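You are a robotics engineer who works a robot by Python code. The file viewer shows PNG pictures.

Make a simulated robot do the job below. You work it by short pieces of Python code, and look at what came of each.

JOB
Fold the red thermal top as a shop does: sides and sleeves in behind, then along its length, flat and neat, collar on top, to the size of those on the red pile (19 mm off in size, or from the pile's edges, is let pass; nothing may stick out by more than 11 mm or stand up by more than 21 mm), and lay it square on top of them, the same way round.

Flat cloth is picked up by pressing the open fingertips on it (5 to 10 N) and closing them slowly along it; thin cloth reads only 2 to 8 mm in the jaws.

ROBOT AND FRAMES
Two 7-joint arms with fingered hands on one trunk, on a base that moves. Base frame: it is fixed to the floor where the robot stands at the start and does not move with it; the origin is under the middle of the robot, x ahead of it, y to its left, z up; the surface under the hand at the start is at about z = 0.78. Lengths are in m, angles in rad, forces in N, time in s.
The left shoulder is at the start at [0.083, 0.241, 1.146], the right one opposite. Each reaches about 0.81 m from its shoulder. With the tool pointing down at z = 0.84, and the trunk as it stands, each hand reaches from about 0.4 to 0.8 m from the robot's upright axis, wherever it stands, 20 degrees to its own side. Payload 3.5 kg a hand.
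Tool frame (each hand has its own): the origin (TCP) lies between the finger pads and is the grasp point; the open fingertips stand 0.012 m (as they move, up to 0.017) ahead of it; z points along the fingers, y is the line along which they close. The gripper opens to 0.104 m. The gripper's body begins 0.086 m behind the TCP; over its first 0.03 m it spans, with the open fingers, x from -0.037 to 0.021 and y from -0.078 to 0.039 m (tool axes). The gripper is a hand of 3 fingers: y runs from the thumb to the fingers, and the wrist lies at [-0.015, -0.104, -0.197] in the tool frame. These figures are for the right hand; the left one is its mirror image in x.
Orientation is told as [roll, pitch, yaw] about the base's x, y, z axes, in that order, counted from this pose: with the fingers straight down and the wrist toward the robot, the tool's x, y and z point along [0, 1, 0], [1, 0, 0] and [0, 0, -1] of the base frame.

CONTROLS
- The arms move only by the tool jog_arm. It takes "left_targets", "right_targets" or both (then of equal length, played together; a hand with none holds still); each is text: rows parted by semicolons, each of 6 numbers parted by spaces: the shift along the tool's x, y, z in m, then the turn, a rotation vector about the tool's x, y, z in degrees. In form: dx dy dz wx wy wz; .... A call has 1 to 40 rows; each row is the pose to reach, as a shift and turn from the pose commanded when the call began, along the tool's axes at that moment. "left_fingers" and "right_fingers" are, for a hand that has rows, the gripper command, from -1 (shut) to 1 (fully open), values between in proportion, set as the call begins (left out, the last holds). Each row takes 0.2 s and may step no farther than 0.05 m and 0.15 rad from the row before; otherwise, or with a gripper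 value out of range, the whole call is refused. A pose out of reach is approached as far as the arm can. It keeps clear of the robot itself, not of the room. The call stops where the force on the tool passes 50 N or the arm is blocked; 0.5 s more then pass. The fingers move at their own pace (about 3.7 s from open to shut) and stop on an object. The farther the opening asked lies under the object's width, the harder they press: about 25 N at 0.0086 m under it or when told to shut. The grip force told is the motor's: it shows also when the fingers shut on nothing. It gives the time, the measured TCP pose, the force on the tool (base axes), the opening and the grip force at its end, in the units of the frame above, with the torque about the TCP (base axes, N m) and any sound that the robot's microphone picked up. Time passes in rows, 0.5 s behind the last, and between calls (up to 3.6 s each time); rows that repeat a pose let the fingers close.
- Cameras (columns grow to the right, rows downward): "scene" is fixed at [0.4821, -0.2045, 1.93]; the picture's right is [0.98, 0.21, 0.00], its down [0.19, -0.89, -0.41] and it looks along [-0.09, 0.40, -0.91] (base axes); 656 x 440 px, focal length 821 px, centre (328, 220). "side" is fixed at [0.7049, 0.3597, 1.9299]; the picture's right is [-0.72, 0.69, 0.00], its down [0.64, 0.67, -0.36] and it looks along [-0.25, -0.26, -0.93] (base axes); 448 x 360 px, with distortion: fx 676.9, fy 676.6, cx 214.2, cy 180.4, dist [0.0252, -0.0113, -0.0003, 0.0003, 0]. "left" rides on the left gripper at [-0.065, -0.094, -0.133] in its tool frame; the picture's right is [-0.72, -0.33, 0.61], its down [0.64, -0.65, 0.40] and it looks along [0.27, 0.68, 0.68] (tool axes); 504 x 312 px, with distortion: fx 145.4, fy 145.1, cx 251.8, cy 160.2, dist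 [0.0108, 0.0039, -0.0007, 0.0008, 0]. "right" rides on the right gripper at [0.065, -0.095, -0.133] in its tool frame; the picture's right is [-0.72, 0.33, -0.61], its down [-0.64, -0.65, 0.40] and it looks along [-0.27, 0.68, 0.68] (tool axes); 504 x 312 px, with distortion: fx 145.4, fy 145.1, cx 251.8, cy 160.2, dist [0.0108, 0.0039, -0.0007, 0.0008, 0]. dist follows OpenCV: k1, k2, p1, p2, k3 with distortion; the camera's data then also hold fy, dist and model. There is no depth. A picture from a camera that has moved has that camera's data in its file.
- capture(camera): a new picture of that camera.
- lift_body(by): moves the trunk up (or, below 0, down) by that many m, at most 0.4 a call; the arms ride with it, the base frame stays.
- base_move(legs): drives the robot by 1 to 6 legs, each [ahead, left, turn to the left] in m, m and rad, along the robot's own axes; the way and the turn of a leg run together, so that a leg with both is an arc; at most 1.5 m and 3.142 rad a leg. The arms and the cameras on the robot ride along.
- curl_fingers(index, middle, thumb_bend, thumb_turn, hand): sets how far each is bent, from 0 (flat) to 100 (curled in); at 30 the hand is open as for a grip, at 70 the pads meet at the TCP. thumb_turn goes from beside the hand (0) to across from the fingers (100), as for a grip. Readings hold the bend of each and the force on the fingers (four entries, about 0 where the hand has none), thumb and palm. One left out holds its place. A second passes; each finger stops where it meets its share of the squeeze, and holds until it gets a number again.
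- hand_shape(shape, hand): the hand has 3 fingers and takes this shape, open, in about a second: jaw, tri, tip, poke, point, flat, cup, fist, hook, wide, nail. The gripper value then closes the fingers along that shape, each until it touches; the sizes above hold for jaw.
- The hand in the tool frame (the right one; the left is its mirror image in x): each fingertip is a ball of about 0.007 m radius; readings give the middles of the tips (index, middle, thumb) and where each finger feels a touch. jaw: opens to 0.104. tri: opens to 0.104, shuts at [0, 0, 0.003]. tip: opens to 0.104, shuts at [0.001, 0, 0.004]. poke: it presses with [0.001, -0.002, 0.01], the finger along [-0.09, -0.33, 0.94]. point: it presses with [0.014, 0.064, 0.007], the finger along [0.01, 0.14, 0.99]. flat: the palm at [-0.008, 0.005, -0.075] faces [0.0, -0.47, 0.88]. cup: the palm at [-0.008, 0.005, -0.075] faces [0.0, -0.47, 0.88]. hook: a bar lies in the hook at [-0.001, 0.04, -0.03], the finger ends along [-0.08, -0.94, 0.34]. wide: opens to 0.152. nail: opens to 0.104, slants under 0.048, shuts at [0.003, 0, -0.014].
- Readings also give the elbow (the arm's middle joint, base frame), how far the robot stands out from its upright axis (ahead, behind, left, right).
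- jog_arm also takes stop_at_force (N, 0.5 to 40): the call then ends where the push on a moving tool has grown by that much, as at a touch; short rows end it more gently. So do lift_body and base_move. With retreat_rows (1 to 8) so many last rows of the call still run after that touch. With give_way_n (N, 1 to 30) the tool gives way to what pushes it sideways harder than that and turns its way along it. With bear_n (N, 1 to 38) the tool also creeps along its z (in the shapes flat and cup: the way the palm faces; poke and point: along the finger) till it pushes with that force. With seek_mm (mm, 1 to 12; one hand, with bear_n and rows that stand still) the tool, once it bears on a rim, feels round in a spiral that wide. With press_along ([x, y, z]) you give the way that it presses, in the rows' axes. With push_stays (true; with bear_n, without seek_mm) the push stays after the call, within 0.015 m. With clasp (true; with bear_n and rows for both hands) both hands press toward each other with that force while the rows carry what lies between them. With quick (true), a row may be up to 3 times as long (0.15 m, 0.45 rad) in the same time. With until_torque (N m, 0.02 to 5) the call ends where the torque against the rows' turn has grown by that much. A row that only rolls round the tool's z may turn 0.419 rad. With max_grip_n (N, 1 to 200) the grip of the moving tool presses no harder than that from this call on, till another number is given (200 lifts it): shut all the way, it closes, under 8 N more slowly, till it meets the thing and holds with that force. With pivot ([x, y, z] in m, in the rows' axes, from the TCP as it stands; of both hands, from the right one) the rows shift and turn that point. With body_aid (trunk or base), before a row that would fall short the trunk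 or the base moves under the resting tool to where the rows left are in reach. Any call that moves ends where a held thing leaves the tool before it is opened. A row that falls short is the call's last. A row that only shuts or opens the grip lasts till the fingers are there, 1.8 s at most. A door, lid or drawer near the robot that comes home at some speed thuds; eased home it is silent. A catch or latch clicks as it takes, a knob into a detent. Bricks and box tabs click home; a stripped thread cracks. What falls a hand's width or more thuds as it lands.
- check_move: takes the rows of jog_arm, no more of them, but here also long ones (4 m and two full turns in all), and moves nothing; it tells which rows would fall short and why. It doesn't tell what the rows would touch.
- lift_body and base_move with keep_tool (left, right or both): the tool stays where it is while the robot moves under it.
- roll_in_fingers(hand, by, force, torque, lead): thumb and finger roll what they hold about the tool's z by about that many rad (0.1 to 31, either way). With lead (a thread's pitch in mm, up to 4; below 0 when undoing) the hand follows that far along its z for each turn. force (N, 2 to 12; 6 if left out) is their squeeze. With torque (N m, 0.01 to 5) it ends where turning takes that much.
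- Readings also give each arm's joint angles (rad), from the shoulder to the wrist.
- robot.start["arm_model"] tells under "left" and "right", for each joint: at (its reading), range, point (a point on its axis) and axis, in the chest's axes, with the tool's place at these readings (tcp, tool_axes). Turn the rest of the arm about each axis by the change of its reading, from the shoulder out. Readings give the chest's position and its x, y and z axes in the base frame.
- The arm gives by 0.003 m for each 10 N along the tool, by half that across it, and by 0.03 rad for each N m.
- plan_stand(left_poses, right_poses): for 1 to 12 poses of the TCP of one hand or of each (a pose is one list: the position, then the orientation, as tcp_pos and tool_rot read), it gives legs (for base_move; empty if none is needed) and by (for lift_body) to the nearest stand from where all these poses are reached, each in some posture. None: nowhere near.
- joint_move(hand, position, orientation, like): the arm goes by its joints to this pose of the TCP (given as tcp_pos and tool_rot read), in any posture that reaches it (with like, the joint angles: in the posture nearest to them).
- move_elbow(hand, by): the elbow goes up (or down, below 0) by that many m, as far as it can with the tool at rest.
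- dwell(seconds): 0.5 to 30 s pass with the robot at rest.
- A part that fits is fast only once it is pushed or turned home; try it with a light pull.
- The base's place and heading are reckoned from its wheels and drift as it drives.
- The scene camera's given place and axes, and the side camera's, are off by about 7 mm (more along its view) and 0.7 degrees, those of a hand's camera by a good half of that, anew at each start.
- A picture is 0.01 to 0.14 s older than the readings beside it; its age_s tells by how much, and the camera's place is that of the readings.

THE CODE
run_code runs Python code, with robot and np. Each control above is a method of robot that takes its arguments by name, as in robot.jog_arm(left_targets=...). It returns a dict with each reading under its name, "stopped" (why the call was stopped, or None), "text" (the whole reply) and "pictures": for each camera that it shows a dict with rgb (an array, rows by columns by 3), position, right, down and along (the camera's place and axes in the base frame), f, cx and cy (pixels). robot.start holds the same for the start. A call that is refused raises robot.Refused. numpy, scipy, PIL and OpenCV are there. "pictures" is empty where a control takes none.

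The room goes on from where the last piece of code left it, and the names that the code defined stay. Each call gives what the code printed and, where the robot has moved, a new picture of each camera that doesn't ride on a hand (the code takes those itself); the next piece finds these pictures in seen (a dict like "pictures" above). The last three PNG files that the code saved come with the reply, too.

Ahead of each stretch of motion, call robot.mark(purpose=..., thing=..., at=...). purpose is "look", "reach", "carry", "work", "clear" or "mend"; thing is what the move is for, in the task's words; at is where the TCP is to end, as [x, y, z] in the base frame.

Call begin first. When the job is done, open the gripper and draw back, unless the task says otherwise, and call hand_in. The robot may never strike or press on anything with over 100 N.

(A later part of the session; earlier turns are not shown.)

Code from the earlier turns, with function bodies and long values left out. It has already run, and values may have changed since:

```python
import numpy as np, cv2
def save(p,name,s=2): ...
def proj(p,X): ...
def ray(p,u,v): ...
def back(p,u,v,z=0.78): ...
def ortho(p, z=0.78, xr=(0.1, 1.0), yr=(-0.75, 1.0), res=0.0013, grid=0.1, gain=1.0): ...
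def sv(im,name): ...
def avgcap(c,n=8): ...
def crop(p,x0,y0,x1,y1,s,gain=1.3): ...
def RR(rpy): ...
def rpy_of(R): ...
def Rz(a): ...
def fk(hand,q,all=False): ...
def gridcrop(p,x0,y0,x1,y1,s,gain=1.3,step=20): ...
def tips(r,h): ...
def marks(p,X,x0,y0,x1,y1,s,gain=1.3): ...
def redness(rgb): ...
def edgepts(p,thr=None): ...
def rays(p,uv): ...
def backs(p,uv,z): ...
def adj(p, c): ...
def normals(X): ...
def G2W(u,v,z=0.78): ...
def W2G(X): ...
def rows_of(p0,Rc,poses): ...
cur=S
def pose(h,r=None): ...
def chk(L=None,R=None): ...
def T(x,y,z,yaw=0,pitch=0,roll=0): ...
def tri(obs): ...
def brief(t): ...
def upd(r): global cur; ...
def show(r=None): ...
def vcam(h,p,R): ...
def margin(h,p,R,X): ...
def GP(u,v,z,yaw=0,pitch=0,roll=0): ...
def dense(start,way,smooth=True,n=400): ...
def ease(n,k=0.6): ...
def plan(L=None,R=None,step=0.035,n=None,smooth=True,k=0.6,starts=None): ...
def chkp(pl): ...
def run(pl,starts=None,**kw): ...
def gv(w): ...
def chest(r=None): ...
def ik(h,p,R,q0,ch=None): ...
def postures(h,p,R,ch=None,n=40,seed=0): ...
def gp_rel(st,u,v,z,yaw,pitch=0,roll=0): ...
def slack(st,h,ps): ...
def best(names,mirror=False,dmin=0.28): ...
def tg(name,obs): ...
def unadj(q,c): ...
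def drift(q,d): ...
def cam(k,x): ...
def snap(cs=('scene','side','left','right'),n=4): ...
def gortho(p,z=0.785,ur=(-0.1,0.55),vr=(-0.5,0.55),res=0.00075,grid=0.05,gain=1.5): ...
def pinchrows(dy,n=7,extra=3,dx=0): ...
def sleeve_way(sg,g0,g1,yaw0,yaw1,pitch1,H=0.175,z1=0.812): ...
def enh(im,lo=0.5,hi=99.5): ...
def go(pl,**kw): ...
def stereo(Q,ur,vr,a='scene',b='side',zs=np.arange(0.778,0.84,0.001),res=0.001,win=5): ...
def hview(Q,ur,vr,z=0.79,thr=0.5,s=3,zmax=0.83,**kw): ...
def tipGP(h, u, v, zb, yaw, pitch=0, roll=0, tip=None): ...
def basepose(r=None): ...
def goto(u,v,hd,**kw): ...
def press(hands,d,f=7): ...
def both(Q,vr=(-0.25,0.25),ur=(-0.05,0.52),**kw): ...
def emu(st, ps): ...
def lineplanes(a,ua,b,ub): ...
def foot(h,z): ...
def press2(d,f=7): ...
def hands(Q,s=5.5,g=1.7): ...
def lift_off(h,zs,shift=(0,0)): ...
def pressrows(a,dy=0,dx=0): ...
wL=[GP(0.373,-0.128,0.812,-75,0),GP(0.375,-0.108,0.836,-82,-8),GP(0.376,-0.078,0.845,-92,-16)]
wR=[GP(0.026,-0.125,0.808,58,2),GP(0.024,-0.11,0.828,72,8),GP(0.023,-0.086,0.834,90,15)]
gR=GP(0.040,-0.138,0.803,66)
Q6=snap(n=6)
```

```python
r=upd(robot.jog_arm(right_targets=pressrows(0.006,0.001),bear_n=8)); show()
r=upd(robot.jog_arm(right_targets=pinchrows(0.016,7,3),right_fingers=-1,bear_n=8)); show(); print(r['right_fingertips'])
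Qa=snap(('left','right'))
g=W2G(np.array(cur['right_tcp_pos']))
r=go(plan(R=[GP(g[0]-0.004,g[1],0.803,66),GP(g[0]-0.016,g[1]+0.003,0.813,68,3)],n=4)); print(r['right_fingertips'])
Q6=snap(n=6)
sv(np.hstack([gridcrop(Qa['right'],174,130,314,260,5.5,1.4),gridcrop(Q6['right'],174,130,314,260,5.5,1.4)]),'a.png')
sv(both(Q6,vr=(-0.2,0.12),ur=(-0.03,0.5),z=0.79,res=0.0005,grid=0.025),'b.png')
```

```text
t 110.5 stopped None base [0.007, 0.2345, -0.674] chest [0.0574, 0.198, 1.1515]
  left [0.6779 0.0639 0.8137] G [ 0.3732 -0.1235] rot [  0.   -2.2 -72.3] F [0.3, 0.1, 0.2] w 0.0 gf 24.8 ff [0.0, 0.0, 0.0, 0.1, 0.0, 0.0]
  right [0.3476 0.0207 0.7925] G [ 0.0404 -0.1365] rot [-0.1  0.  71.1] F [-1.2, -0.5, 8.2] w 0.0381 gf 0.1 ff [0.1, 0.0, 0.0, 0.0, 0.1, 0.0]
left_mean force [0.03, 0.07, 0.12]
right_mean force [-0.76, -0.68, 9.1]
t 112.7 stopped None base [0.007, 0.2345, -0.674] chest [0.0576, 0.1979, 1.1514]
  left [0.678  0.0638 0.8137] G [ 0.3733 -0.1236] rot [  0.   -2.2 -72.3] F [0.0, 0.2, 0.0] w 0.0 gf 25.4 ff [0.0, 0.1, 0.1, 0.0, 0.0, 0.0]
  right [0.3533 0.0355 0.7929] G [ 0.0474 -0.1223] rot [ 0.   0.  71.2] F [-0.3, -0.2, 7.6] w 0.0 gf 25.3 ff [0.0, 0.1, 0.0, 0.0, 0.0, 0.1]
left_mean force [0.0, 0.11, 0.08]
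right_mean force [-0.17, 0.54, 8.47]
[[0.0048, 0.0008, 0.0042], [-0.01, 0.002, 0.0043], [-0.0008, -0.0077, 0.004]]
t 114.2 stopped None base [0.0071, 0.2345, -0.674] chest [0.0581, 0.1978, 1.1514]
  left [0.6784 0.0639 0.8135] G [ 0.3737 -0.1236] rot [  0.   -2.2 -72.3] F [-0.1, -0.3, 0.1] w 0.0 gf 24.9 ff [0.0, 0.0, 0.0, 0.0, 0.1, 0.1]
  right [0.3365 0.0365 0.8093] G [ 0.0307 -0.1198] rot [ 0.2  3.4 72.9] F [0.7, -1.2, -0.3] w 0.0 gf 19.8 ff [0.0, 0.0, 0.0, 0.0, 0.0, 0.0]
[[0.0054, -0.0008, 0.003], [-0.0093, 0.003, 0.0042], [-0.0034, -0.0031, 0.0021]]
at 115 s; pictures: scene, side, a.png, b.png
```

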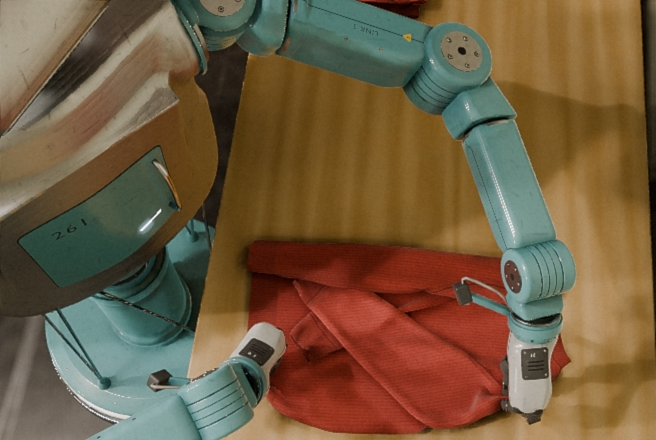

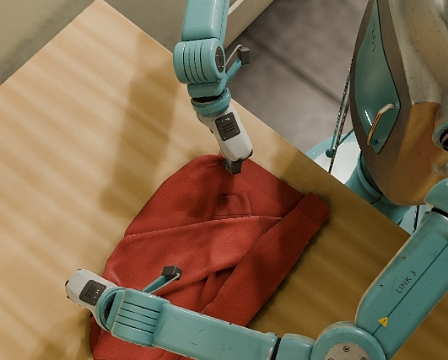

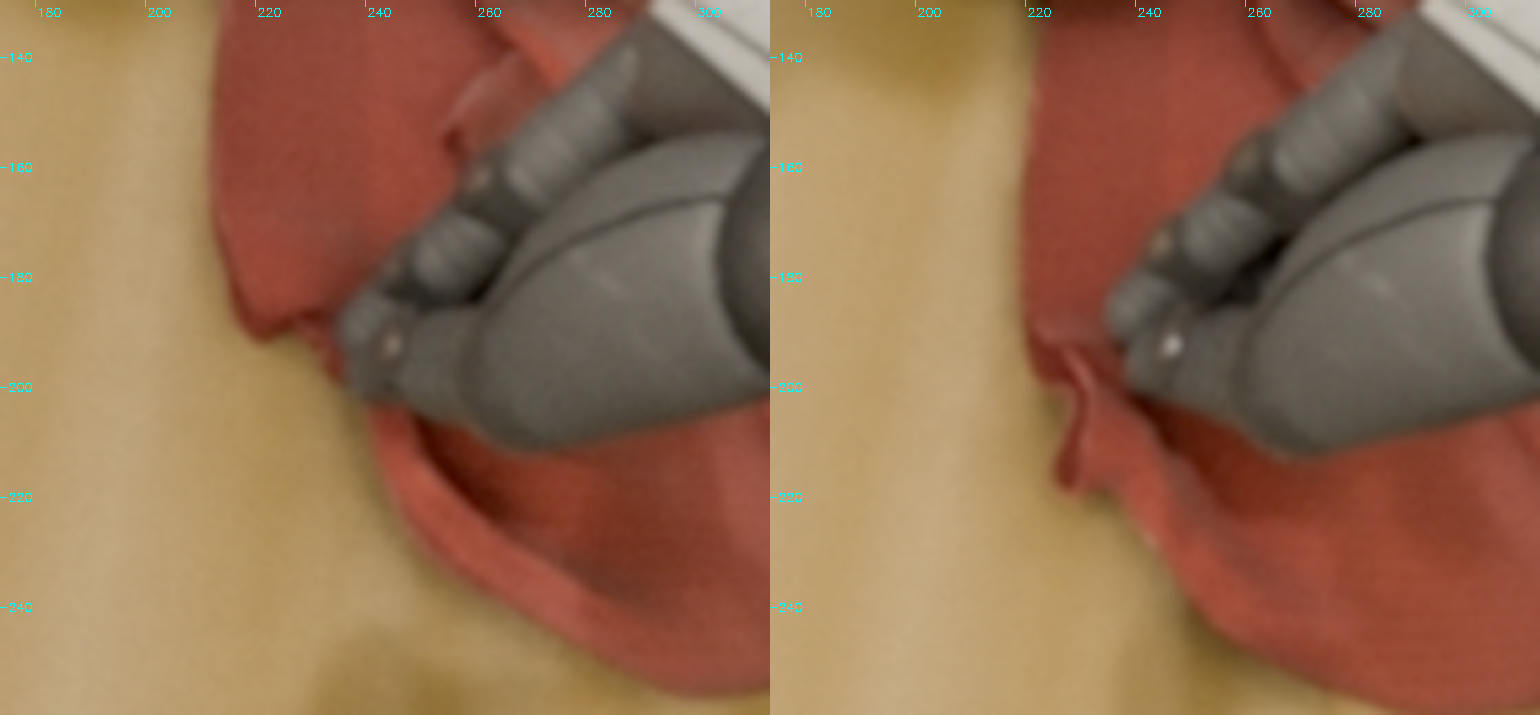

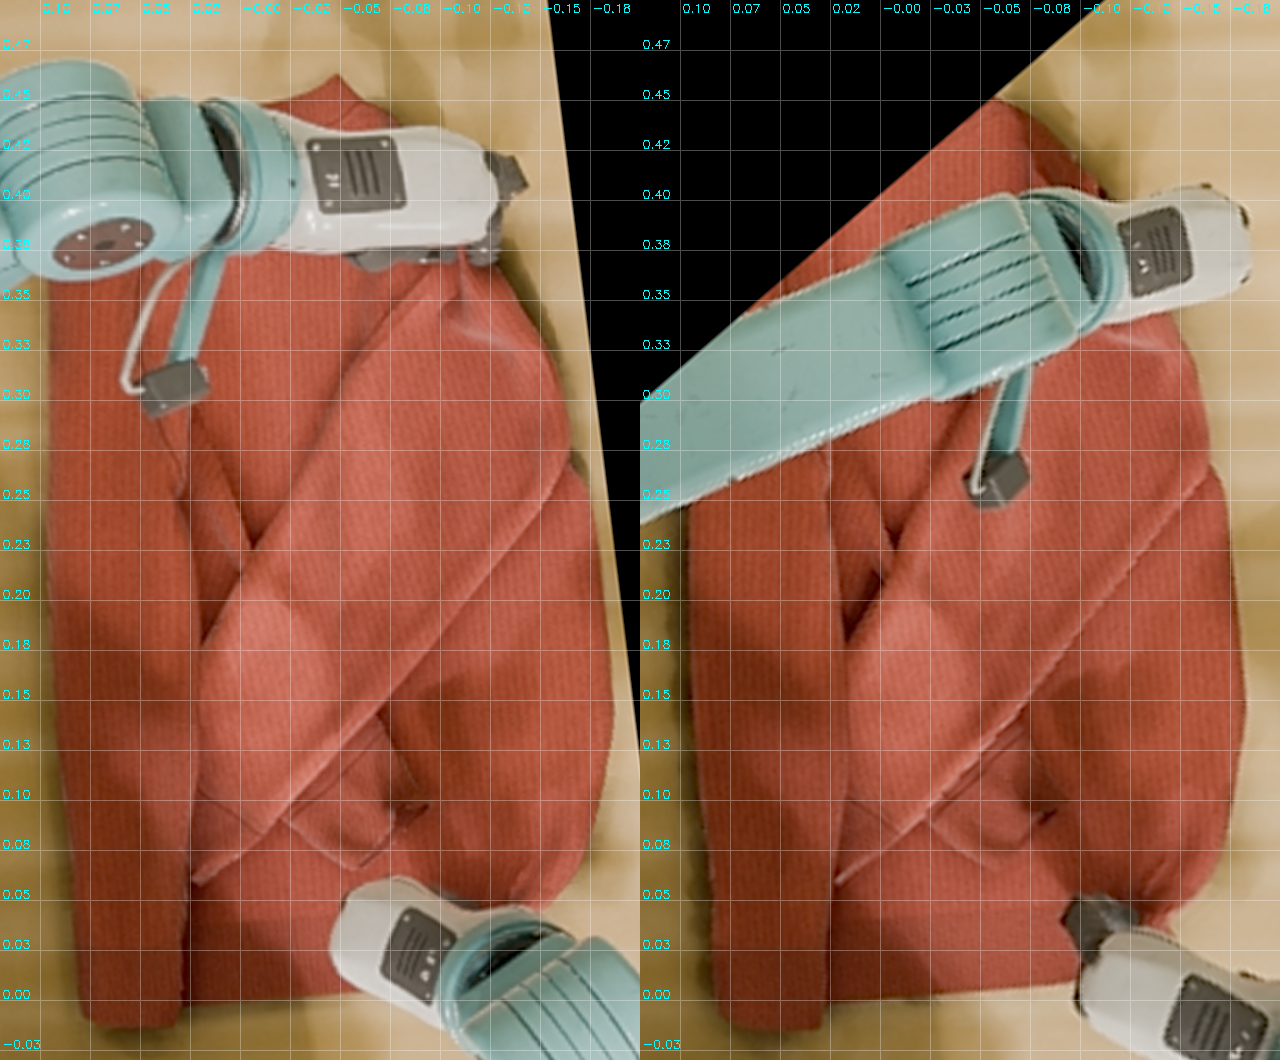

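```python
print(cur['text'])
Q6=snap(n=12)
sv(gridcrop(Q6['right'],190,150,330,280,9,1.3,10),'a.png')
sv(np.hstack([gortho(Q6[c],vr=(-0.2,-0.06),ur=(-0.02,0.14),z=0.785,res=0.00028,grid=0.02,gain=1.3) for c in ('scene','side','right')]),'b.png')
```

```text
time: 114.2
left_tcp_pos: [0.6784, 0.0639, 0.8135]
left_tool_rot: [0.0, -0.038, -1.262]
left_wrist_force: [-0.1, -0.3, 0.1]
left_ft_torque: [0.05, -0.01, 0.03]
left_grip_width: 0.0
left_grip_force: 24.9
left_shape: jaw
left_bend: [68.0, 71.0, 70.0, 100.0]
left_finger forces: [0.0, 0.0, 0.0, 0.0, 0.1, 0.1]
left_fingertips: [[-0.0066, 0.0044, 0.0058], [0.0145, 0.0034, 0.004], [0.0006, -0.0113, 0.0043]]
left_joint angles: [1.239, 0.833, -1.21, 1.292, 1.407, -0.782, -0.237]
left_elbow: [0.508, 0.407, 1.048]
right_tcp_pos: [0.3365, 0.0365, 0.8093]
right_tool_rot: [0.003, 0.059, 1.272]
right_wrist_force: [0.7, -1.2, -0.3]
right_ft_torque: [0.19, 0.1, 0.03]
right_grip_width: 0.0
right_grip_force: 19.8
right_shape: jaw
right_bend: [71.0, 71.0, 70.0, 100.0]
right_finger forces: [0.0, 0.0, 0.0, 0.0, 0.0, 0.0]
right_fingertips: [[0.0054, -0.0008, 0.003], [-0.0093, 0.003, 0.0042], [-0.0034, -0.0031, 0.0021]]
right_joint angles: [1.251, 0.286, -1.422, 1.695, 1.449, -1.145, -0.656]
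right_elbow: [0.092, -0.212, 1.01]
right joints allow a turn about the tool's z of: [1.92, -2.618]
trunk travel left (down, up): [-0.245, 0.509]
robot x, y, heading: [0.0071, 0.2345, -0.674]
stands out: [0.68, 0.24, 0.52, 0.36]
chest position: [0.0581, 0.1978, 1.1514]
chest axes: [[0.7669, -0.6173, -0.1753], [0.627, 0.779, -0.0001], [0.1366, -0.1099, 0.9845]]
at 115 s; pictures: a.png, b.png
```

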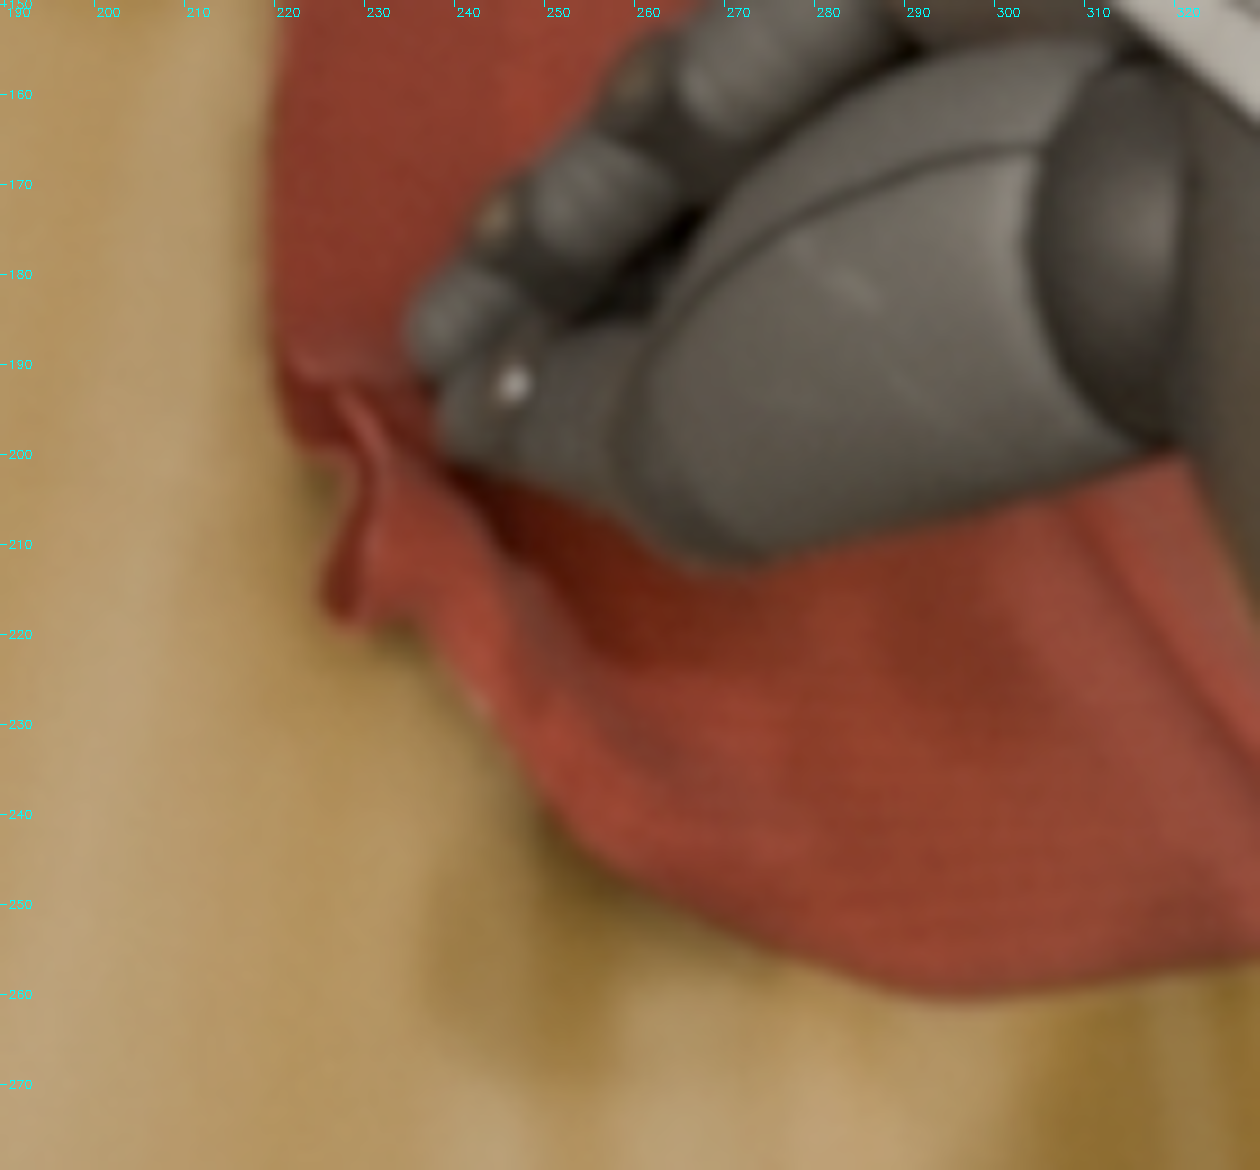

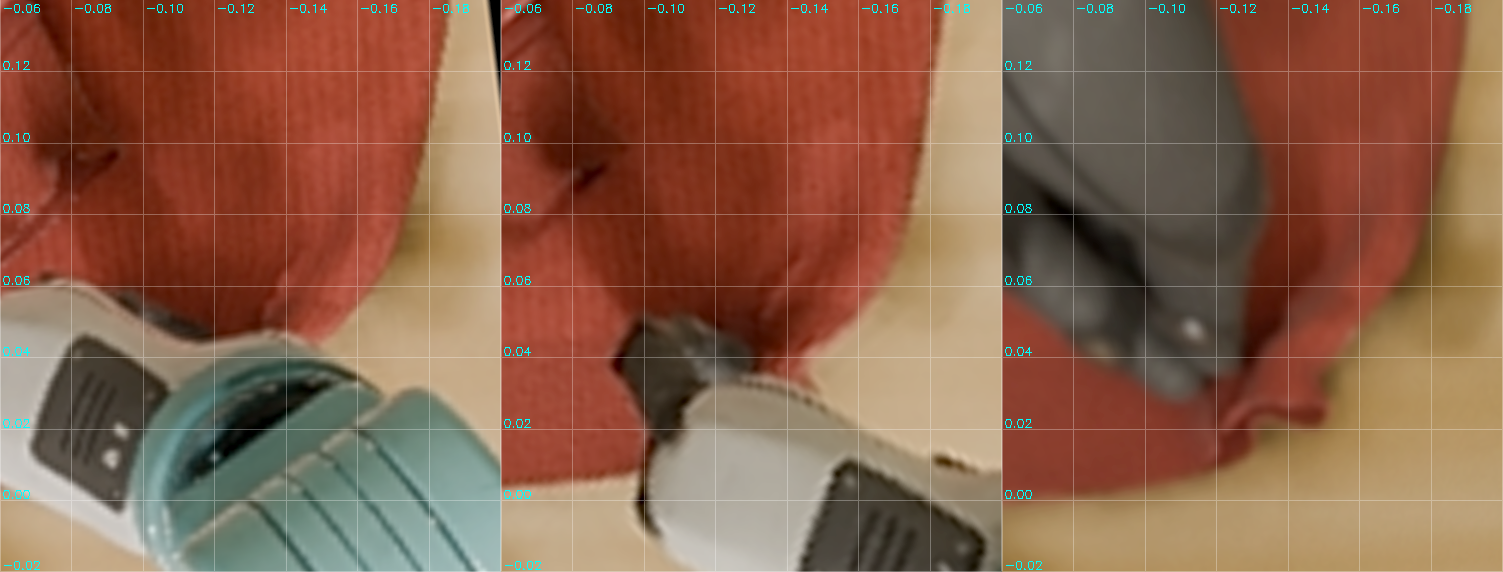

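```python
def gap(h):
    t=np.array(cur[h+'_fingertips']); return np.linalg.norm(t[:2]-t[2],axis=1).round(4)
gR=GP(0.0545,-0.134,0.803,72,-3)
robot.mark(purpose='mend',thing='right hem corner of the red thermal top',at=[float(x) for x in gR[0]])
r=go(plan(R=[GP(0.04,-0.126,0.817,70,1),GP(0.054,-0.134,0.815,72,-2),gR],n=9,k=0.2),right_fingers=gv(0.046))
r=upd(robot.jog_arm(right_targets=pressrows(0.006),bear_n=9)); show()
Qa=snap(('right',))
r=upd(robot.jog_arm(right_targets=pinchrows(0.023,8,3),right_fingers=-1,bear_n=9)); show(); print(r['right_fingertips'],gap('right'))
Q6=snap(('right',),n=6)
sv(np.hstack([gridcrop(Qa['right'],184,140,324,270,5.5,1.4),gridcrop(Q6['right'],184,140,324,270,5.5,1.4)]),'a.png')
```

```text
t 117.0 stopped None base [0.0071, 0.2345, -0.674] chest [0.0581, 0.1978, 1.1514]
  left [0.6783 0.0639 0.8134] G [ 0.3736 -0.1236] rot [  0.   -2.1 -72.3] F [-0.4, 0.0, 0.0] w 0.0 gf 24.8 ff [0.0, 0.0, 0.0, 0.0, 0.0, 0.0]
  right [0.3615 0.0245 0.8026] G [ 0.0545 -0.134 ] rot [-0.2 -3.2 77.3] F [0.5, 0.5, -0.7] w 0.0474 gf 0.0 ff [0.1, 0.0, 0.0, 0.0, 0.0, 0.1]
t 118.5 stopped None base [0.0071, 0.2346, -0.674] chest [0.0575, 0.198, 1.1514]
  left [0.6779 0.0639 0.8136] G [ 0.3732 -0.1235] rot [  0.   -2.2 -72.3] F [0.1, -0.1, -0.1] w 0.0 gf 24.9 ff [0.0, 0.0, 0.1, 0.1, 0.1, 0.0]
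  right [0.3624 0.0253 0.7933] G [ 0.0555 -0.1333] rot [-0.3 -2.7 77.3] F [0.2, -1.4, 10.1] w 0.0468 gf 0.0 ff [0.0, 0.0, 0.0, 0.0, 9.8, 0.0]
left_mean force [-0.02, -0.11, -0.15]
right_mean force [0.1, -1.17, 11.52]
t 121.2 stopped None base [0.0071, 0.2345, -0.674] chest [0.0577, 0.1978, 1.1514]
  left [0.6781 0.0639 0.8136] G [ 0.3734 -0.1235] rot [  0.   -2.1 -72.3] F [-0.1, -0.1, -0.2] w 0.0 gf 25.0 ff [0.0, 0.1, 0.0, 0.0, 0.0, 0.0]
  right [0.3678 0.0469 0.7936] G [ 0.0629 -0.1123] rot [-0.4 -2.9 77.3] F [1.2, -3.2, 9.2] w 0.0 gf 25.2 ff [0.0, 0.0, 0.1, 0.1, 6.8, 0.0]
left_mean force [-0.04, -0.06, -0.25]
right_mean force [-0.28, -3.41, 8.98]
[[0.0078, 0.0007, 0.0037], [-0.0088, 0.0012, 0.0056], [-0.0001, -0.0141, 0.0035]] [0.0168 0.0177]
at 122 s; pictures: scene, side, a.png
```

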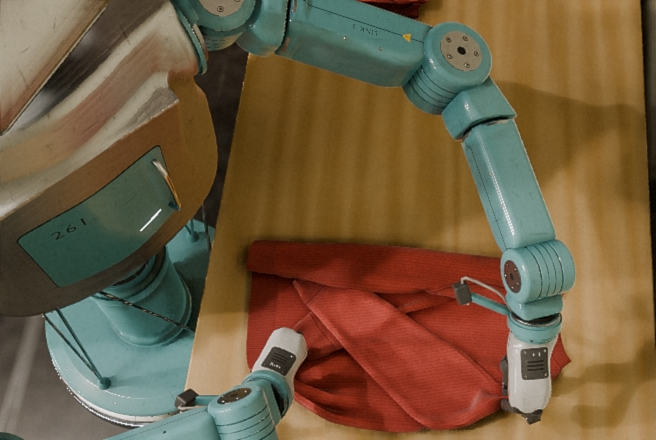

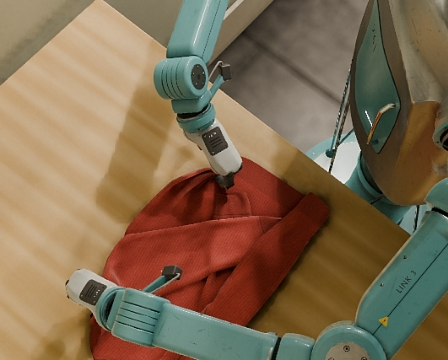

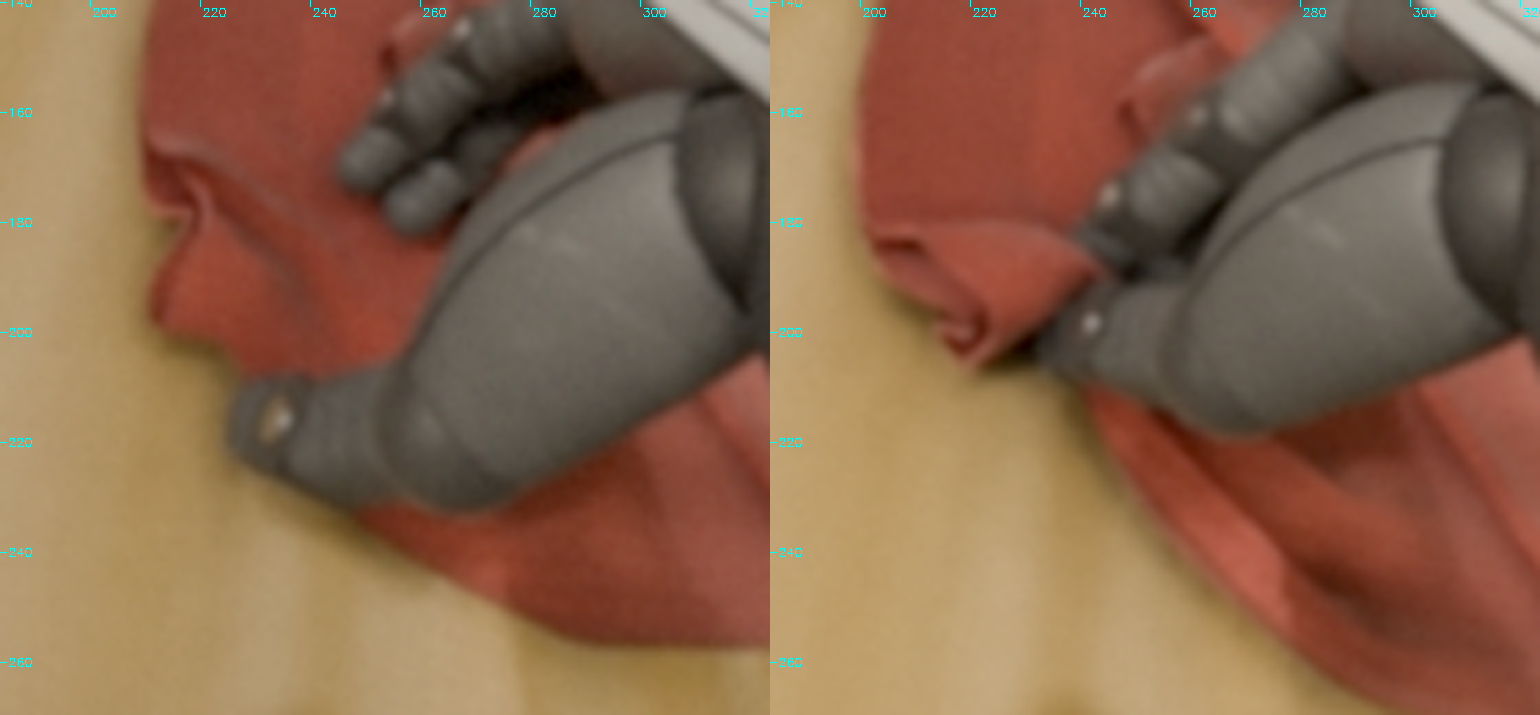

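```python
wL=[GP(0.375,-0.116,0.822,-79,-4),GP(0.377,-0.10,0.834,-85,-10),GP(0.378,-0.076,0.836,-93,-18)]
wR=[GP(0.05,-0.114,0.808,74,0),GP(0.043,-0.10,0.824,82,8),GP(0.042,-0.076,0.829,94,18)]
robot.mark(purpose='work',thing='right side of the red thermal top',at=[float(x) for x in G2W(0.376,-0.05,0.81)])
r=go(plan(L=wL,R=wR,step=0.016,k=0.4)); print(gap('left'),gap('right'))
Q6=snap(n=6)
sv(np.hstack([gridcrop(Q6['left'],170,60,420,310,3,1.4),gridcrop(Q6['right'],164,60,414,310,3,1.4)]),'a.png')
sv(both(Q6,vr=(-0.18,0.12),ur=(-0.03,0.5),z=0.795,res=0.0005,grid=0.025),'b.png')
```

```text
t 124.1 stopped None base [0.0071, 0.2345, -0.674] chest [0.0581, 0.1977, 1.1514]
  left [0.6787 0.1113 0.8359] G [ 0.3783 -0.0764] rot [ -0.2 -18.  -87.6] F [-0.6, -1.1, -0.2] w 0.0 gf 25.1 ff [0.1, 0.1, 0.0, 0.0, 0.0, 0.0]
  right [0.3433 0.082  0.8249] G [ 0.0416 -0.0751] rot [ 0.2 17.8 99.5] F [1.0, -0.7, 1.9] w 0.0 gf 24.5 ff [0.0, 0.0, 0.0, 0.1, 0.1, 0.0]
[0.0156 0.0199] [0.0163 0.0173]
at 124 s; pictures: scene, side, a.png, b.png
```

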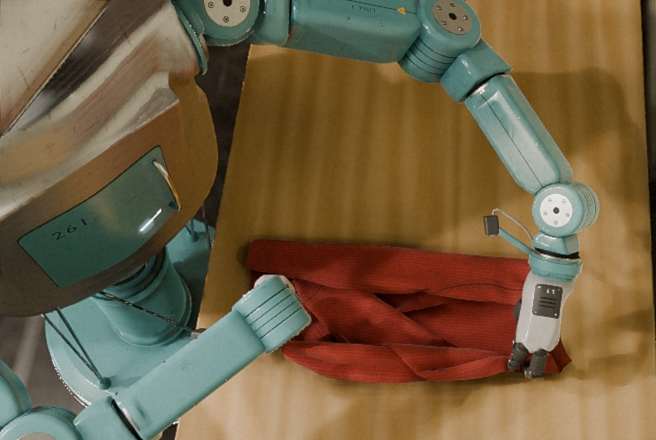

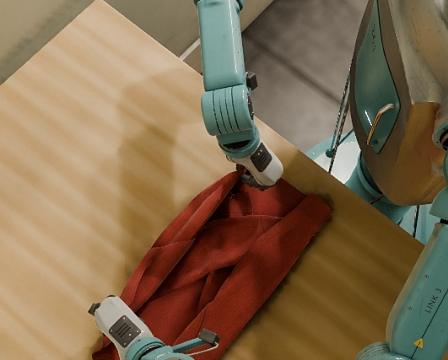

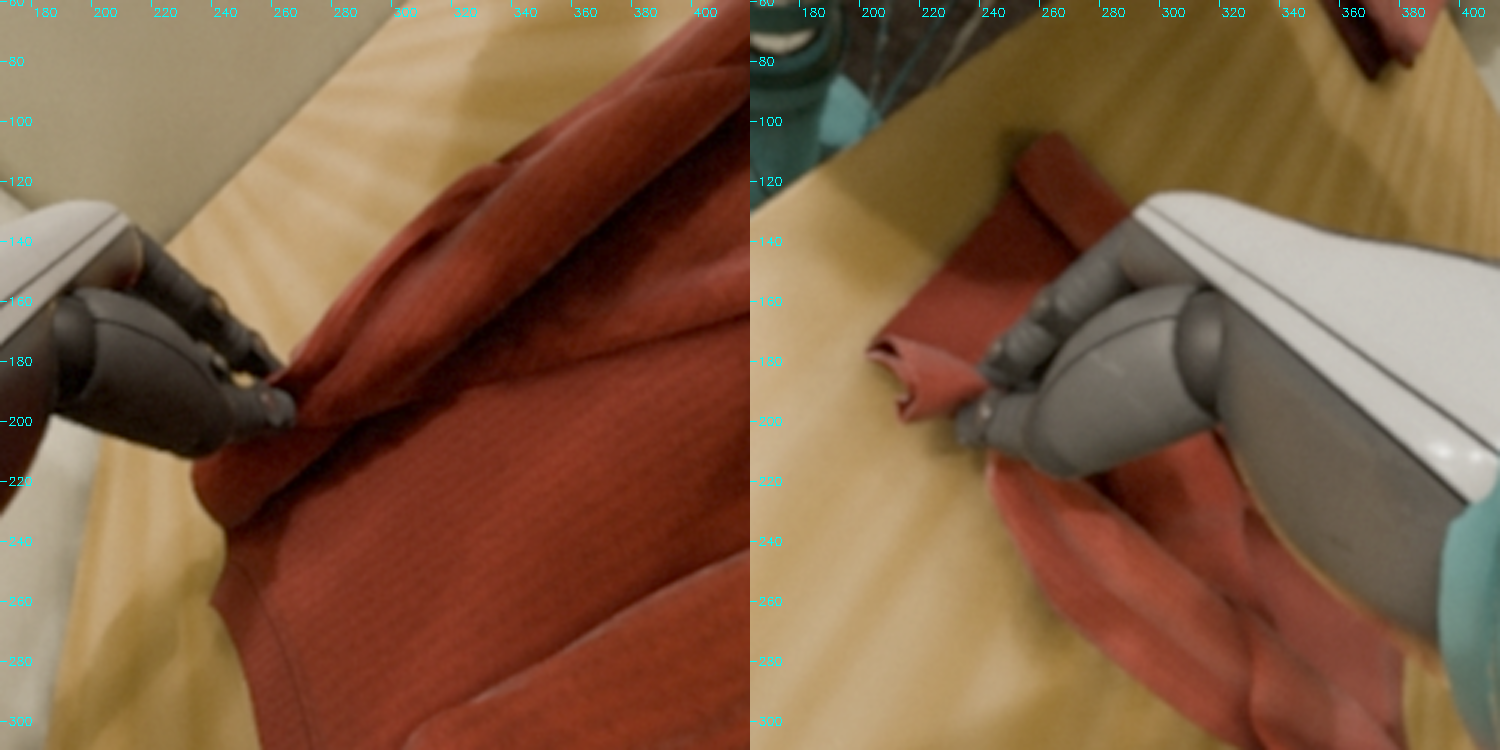

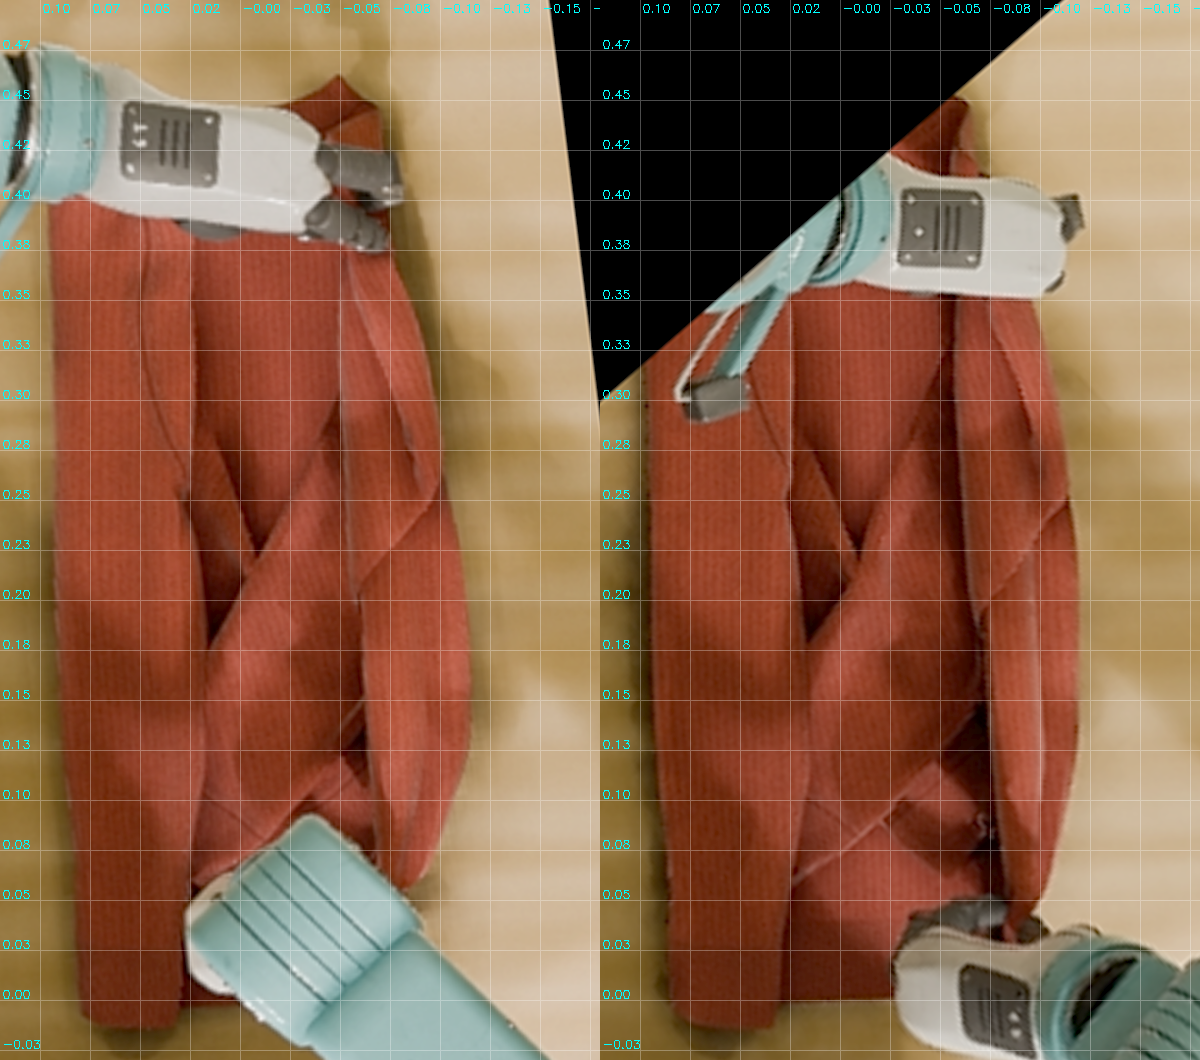

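```python
Q6=snap(n=12)
sv(hview(Q6,(0.04,0.36),(-0.14,0.02),s=3,zmax=0.84,zs=np.arange(0.778,0.85,0.001),win=4,z=0.81),'a.png')
sv(gridcrop(Q6['scene'],260,300,600,420,4.5,1.6),'b.png')
sv(gridcrop(Q6['side'],90,150,290,350,5.5,1.6),'c.png')
```

```text
at 124 s; pictures: a.png, b.png, c.png
```

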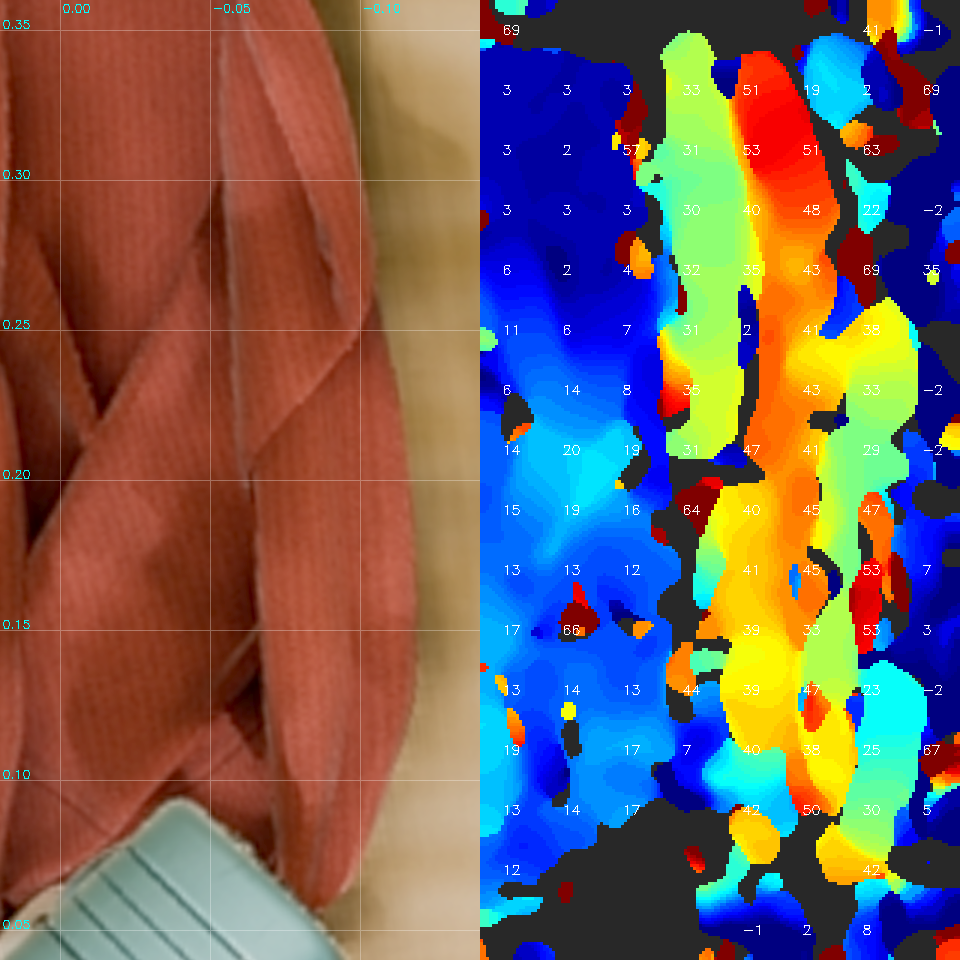

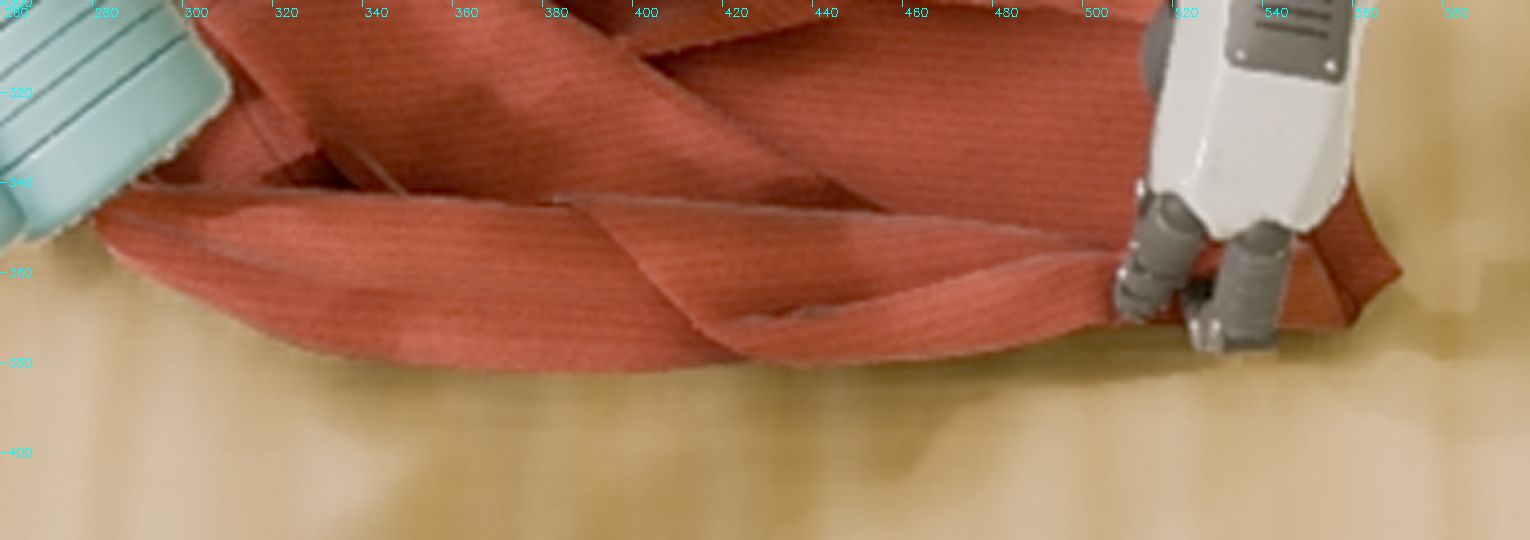

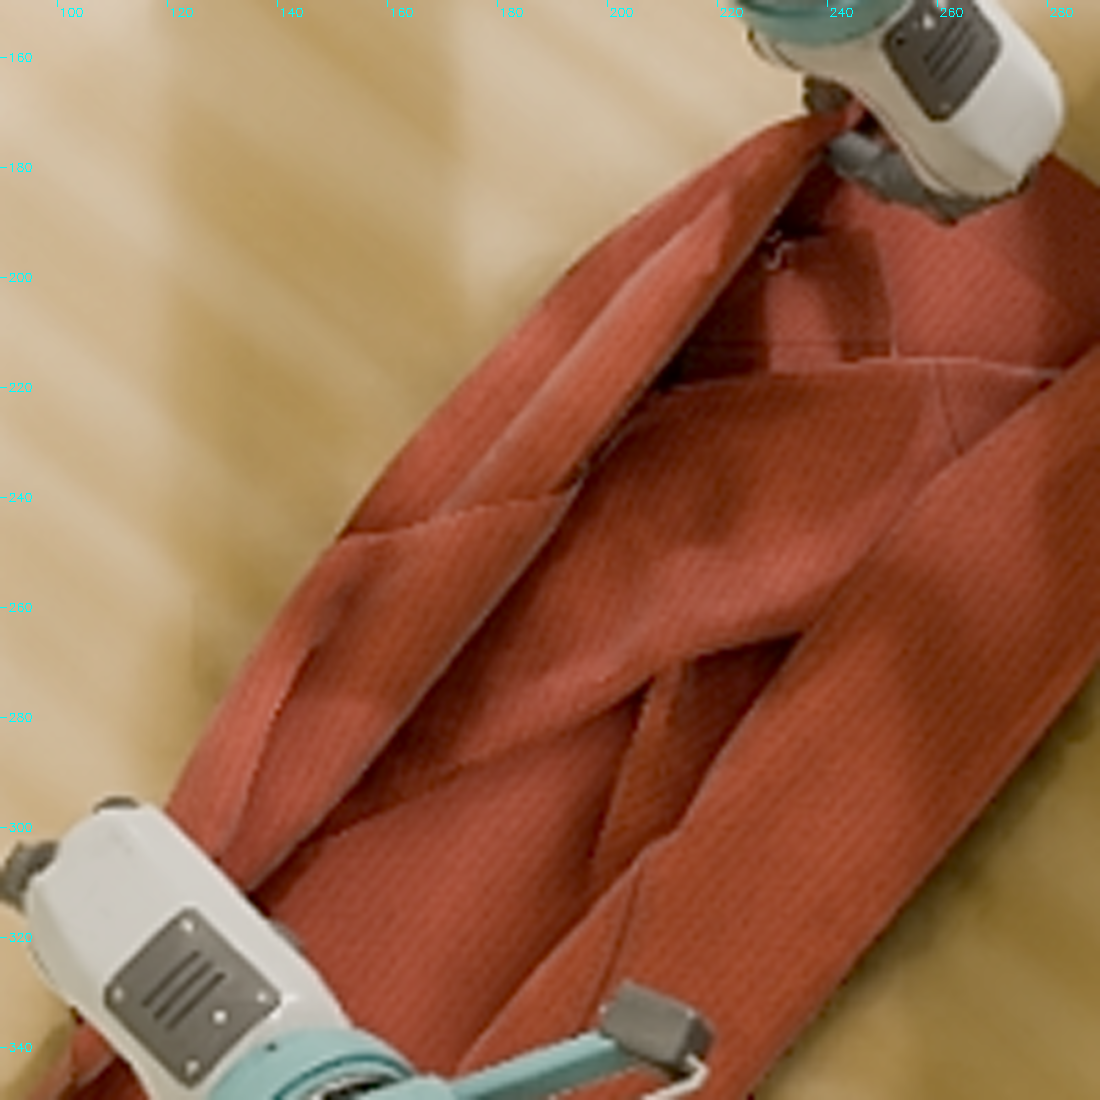

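```python
wL=[GP(0.377,-0.105,0.83,-84,-10),GP(0.375,-0.13,0.812,-78,-6),GP(0.375,-0.138,0.802,-76,-6)]
wR=[GP(0.042,-0.10,0.82,84,10),GP(0.040,-0.116,0.806,74,8),GP(0.039,-0.121,0.799,70,8)]
robot.mark(purpose='mend',thing='right side of the red thermal top',at=[float(x) for x in wL[-1][0]])
r=go(plan(L=wL,R=wR,step=0.018,k=0.5))
Q6=snap(n=6)
sv(np.hstack([gridcrop(Q6['left'],170,60,420,310,3,1.4),gridcrop(Q6['right'],164,60,414,310,3,1.4)]),'a.png')
sv(both(Q6,vr=(-0.2,0.12),ur=(-0.03,0.5),z=0.79,res=0.0005,grid=0.025),'b.png')
```

```text
t 126.4 stopped None base [0.0071, 0.2345, -0.674] chest [0.058, 0.1978, 1.1516]
  left [0.6807 0.0499 0.8026] G [ 0.3747 -0.1377] rot [  0.   -6.1 -70.7] F [-0.5, -0.1, -0.3] w 0.0 gf 24.8 ff [0.0, 0.0, 0.1, 0.1, 0.0, 0.0]
  right [0.3445 0.036  0.7983] G [ 0.0387 -0.121 ] rot [ 0.2  7.9 75. ] F [0.8, -0.3, 0.6] w 0.0 gf 25.0 ff [0.1, 0.0, 0.0, 0.0, 0.0, 0.0]
at 126 s; pictures: scene, side, a.png, b.png
```

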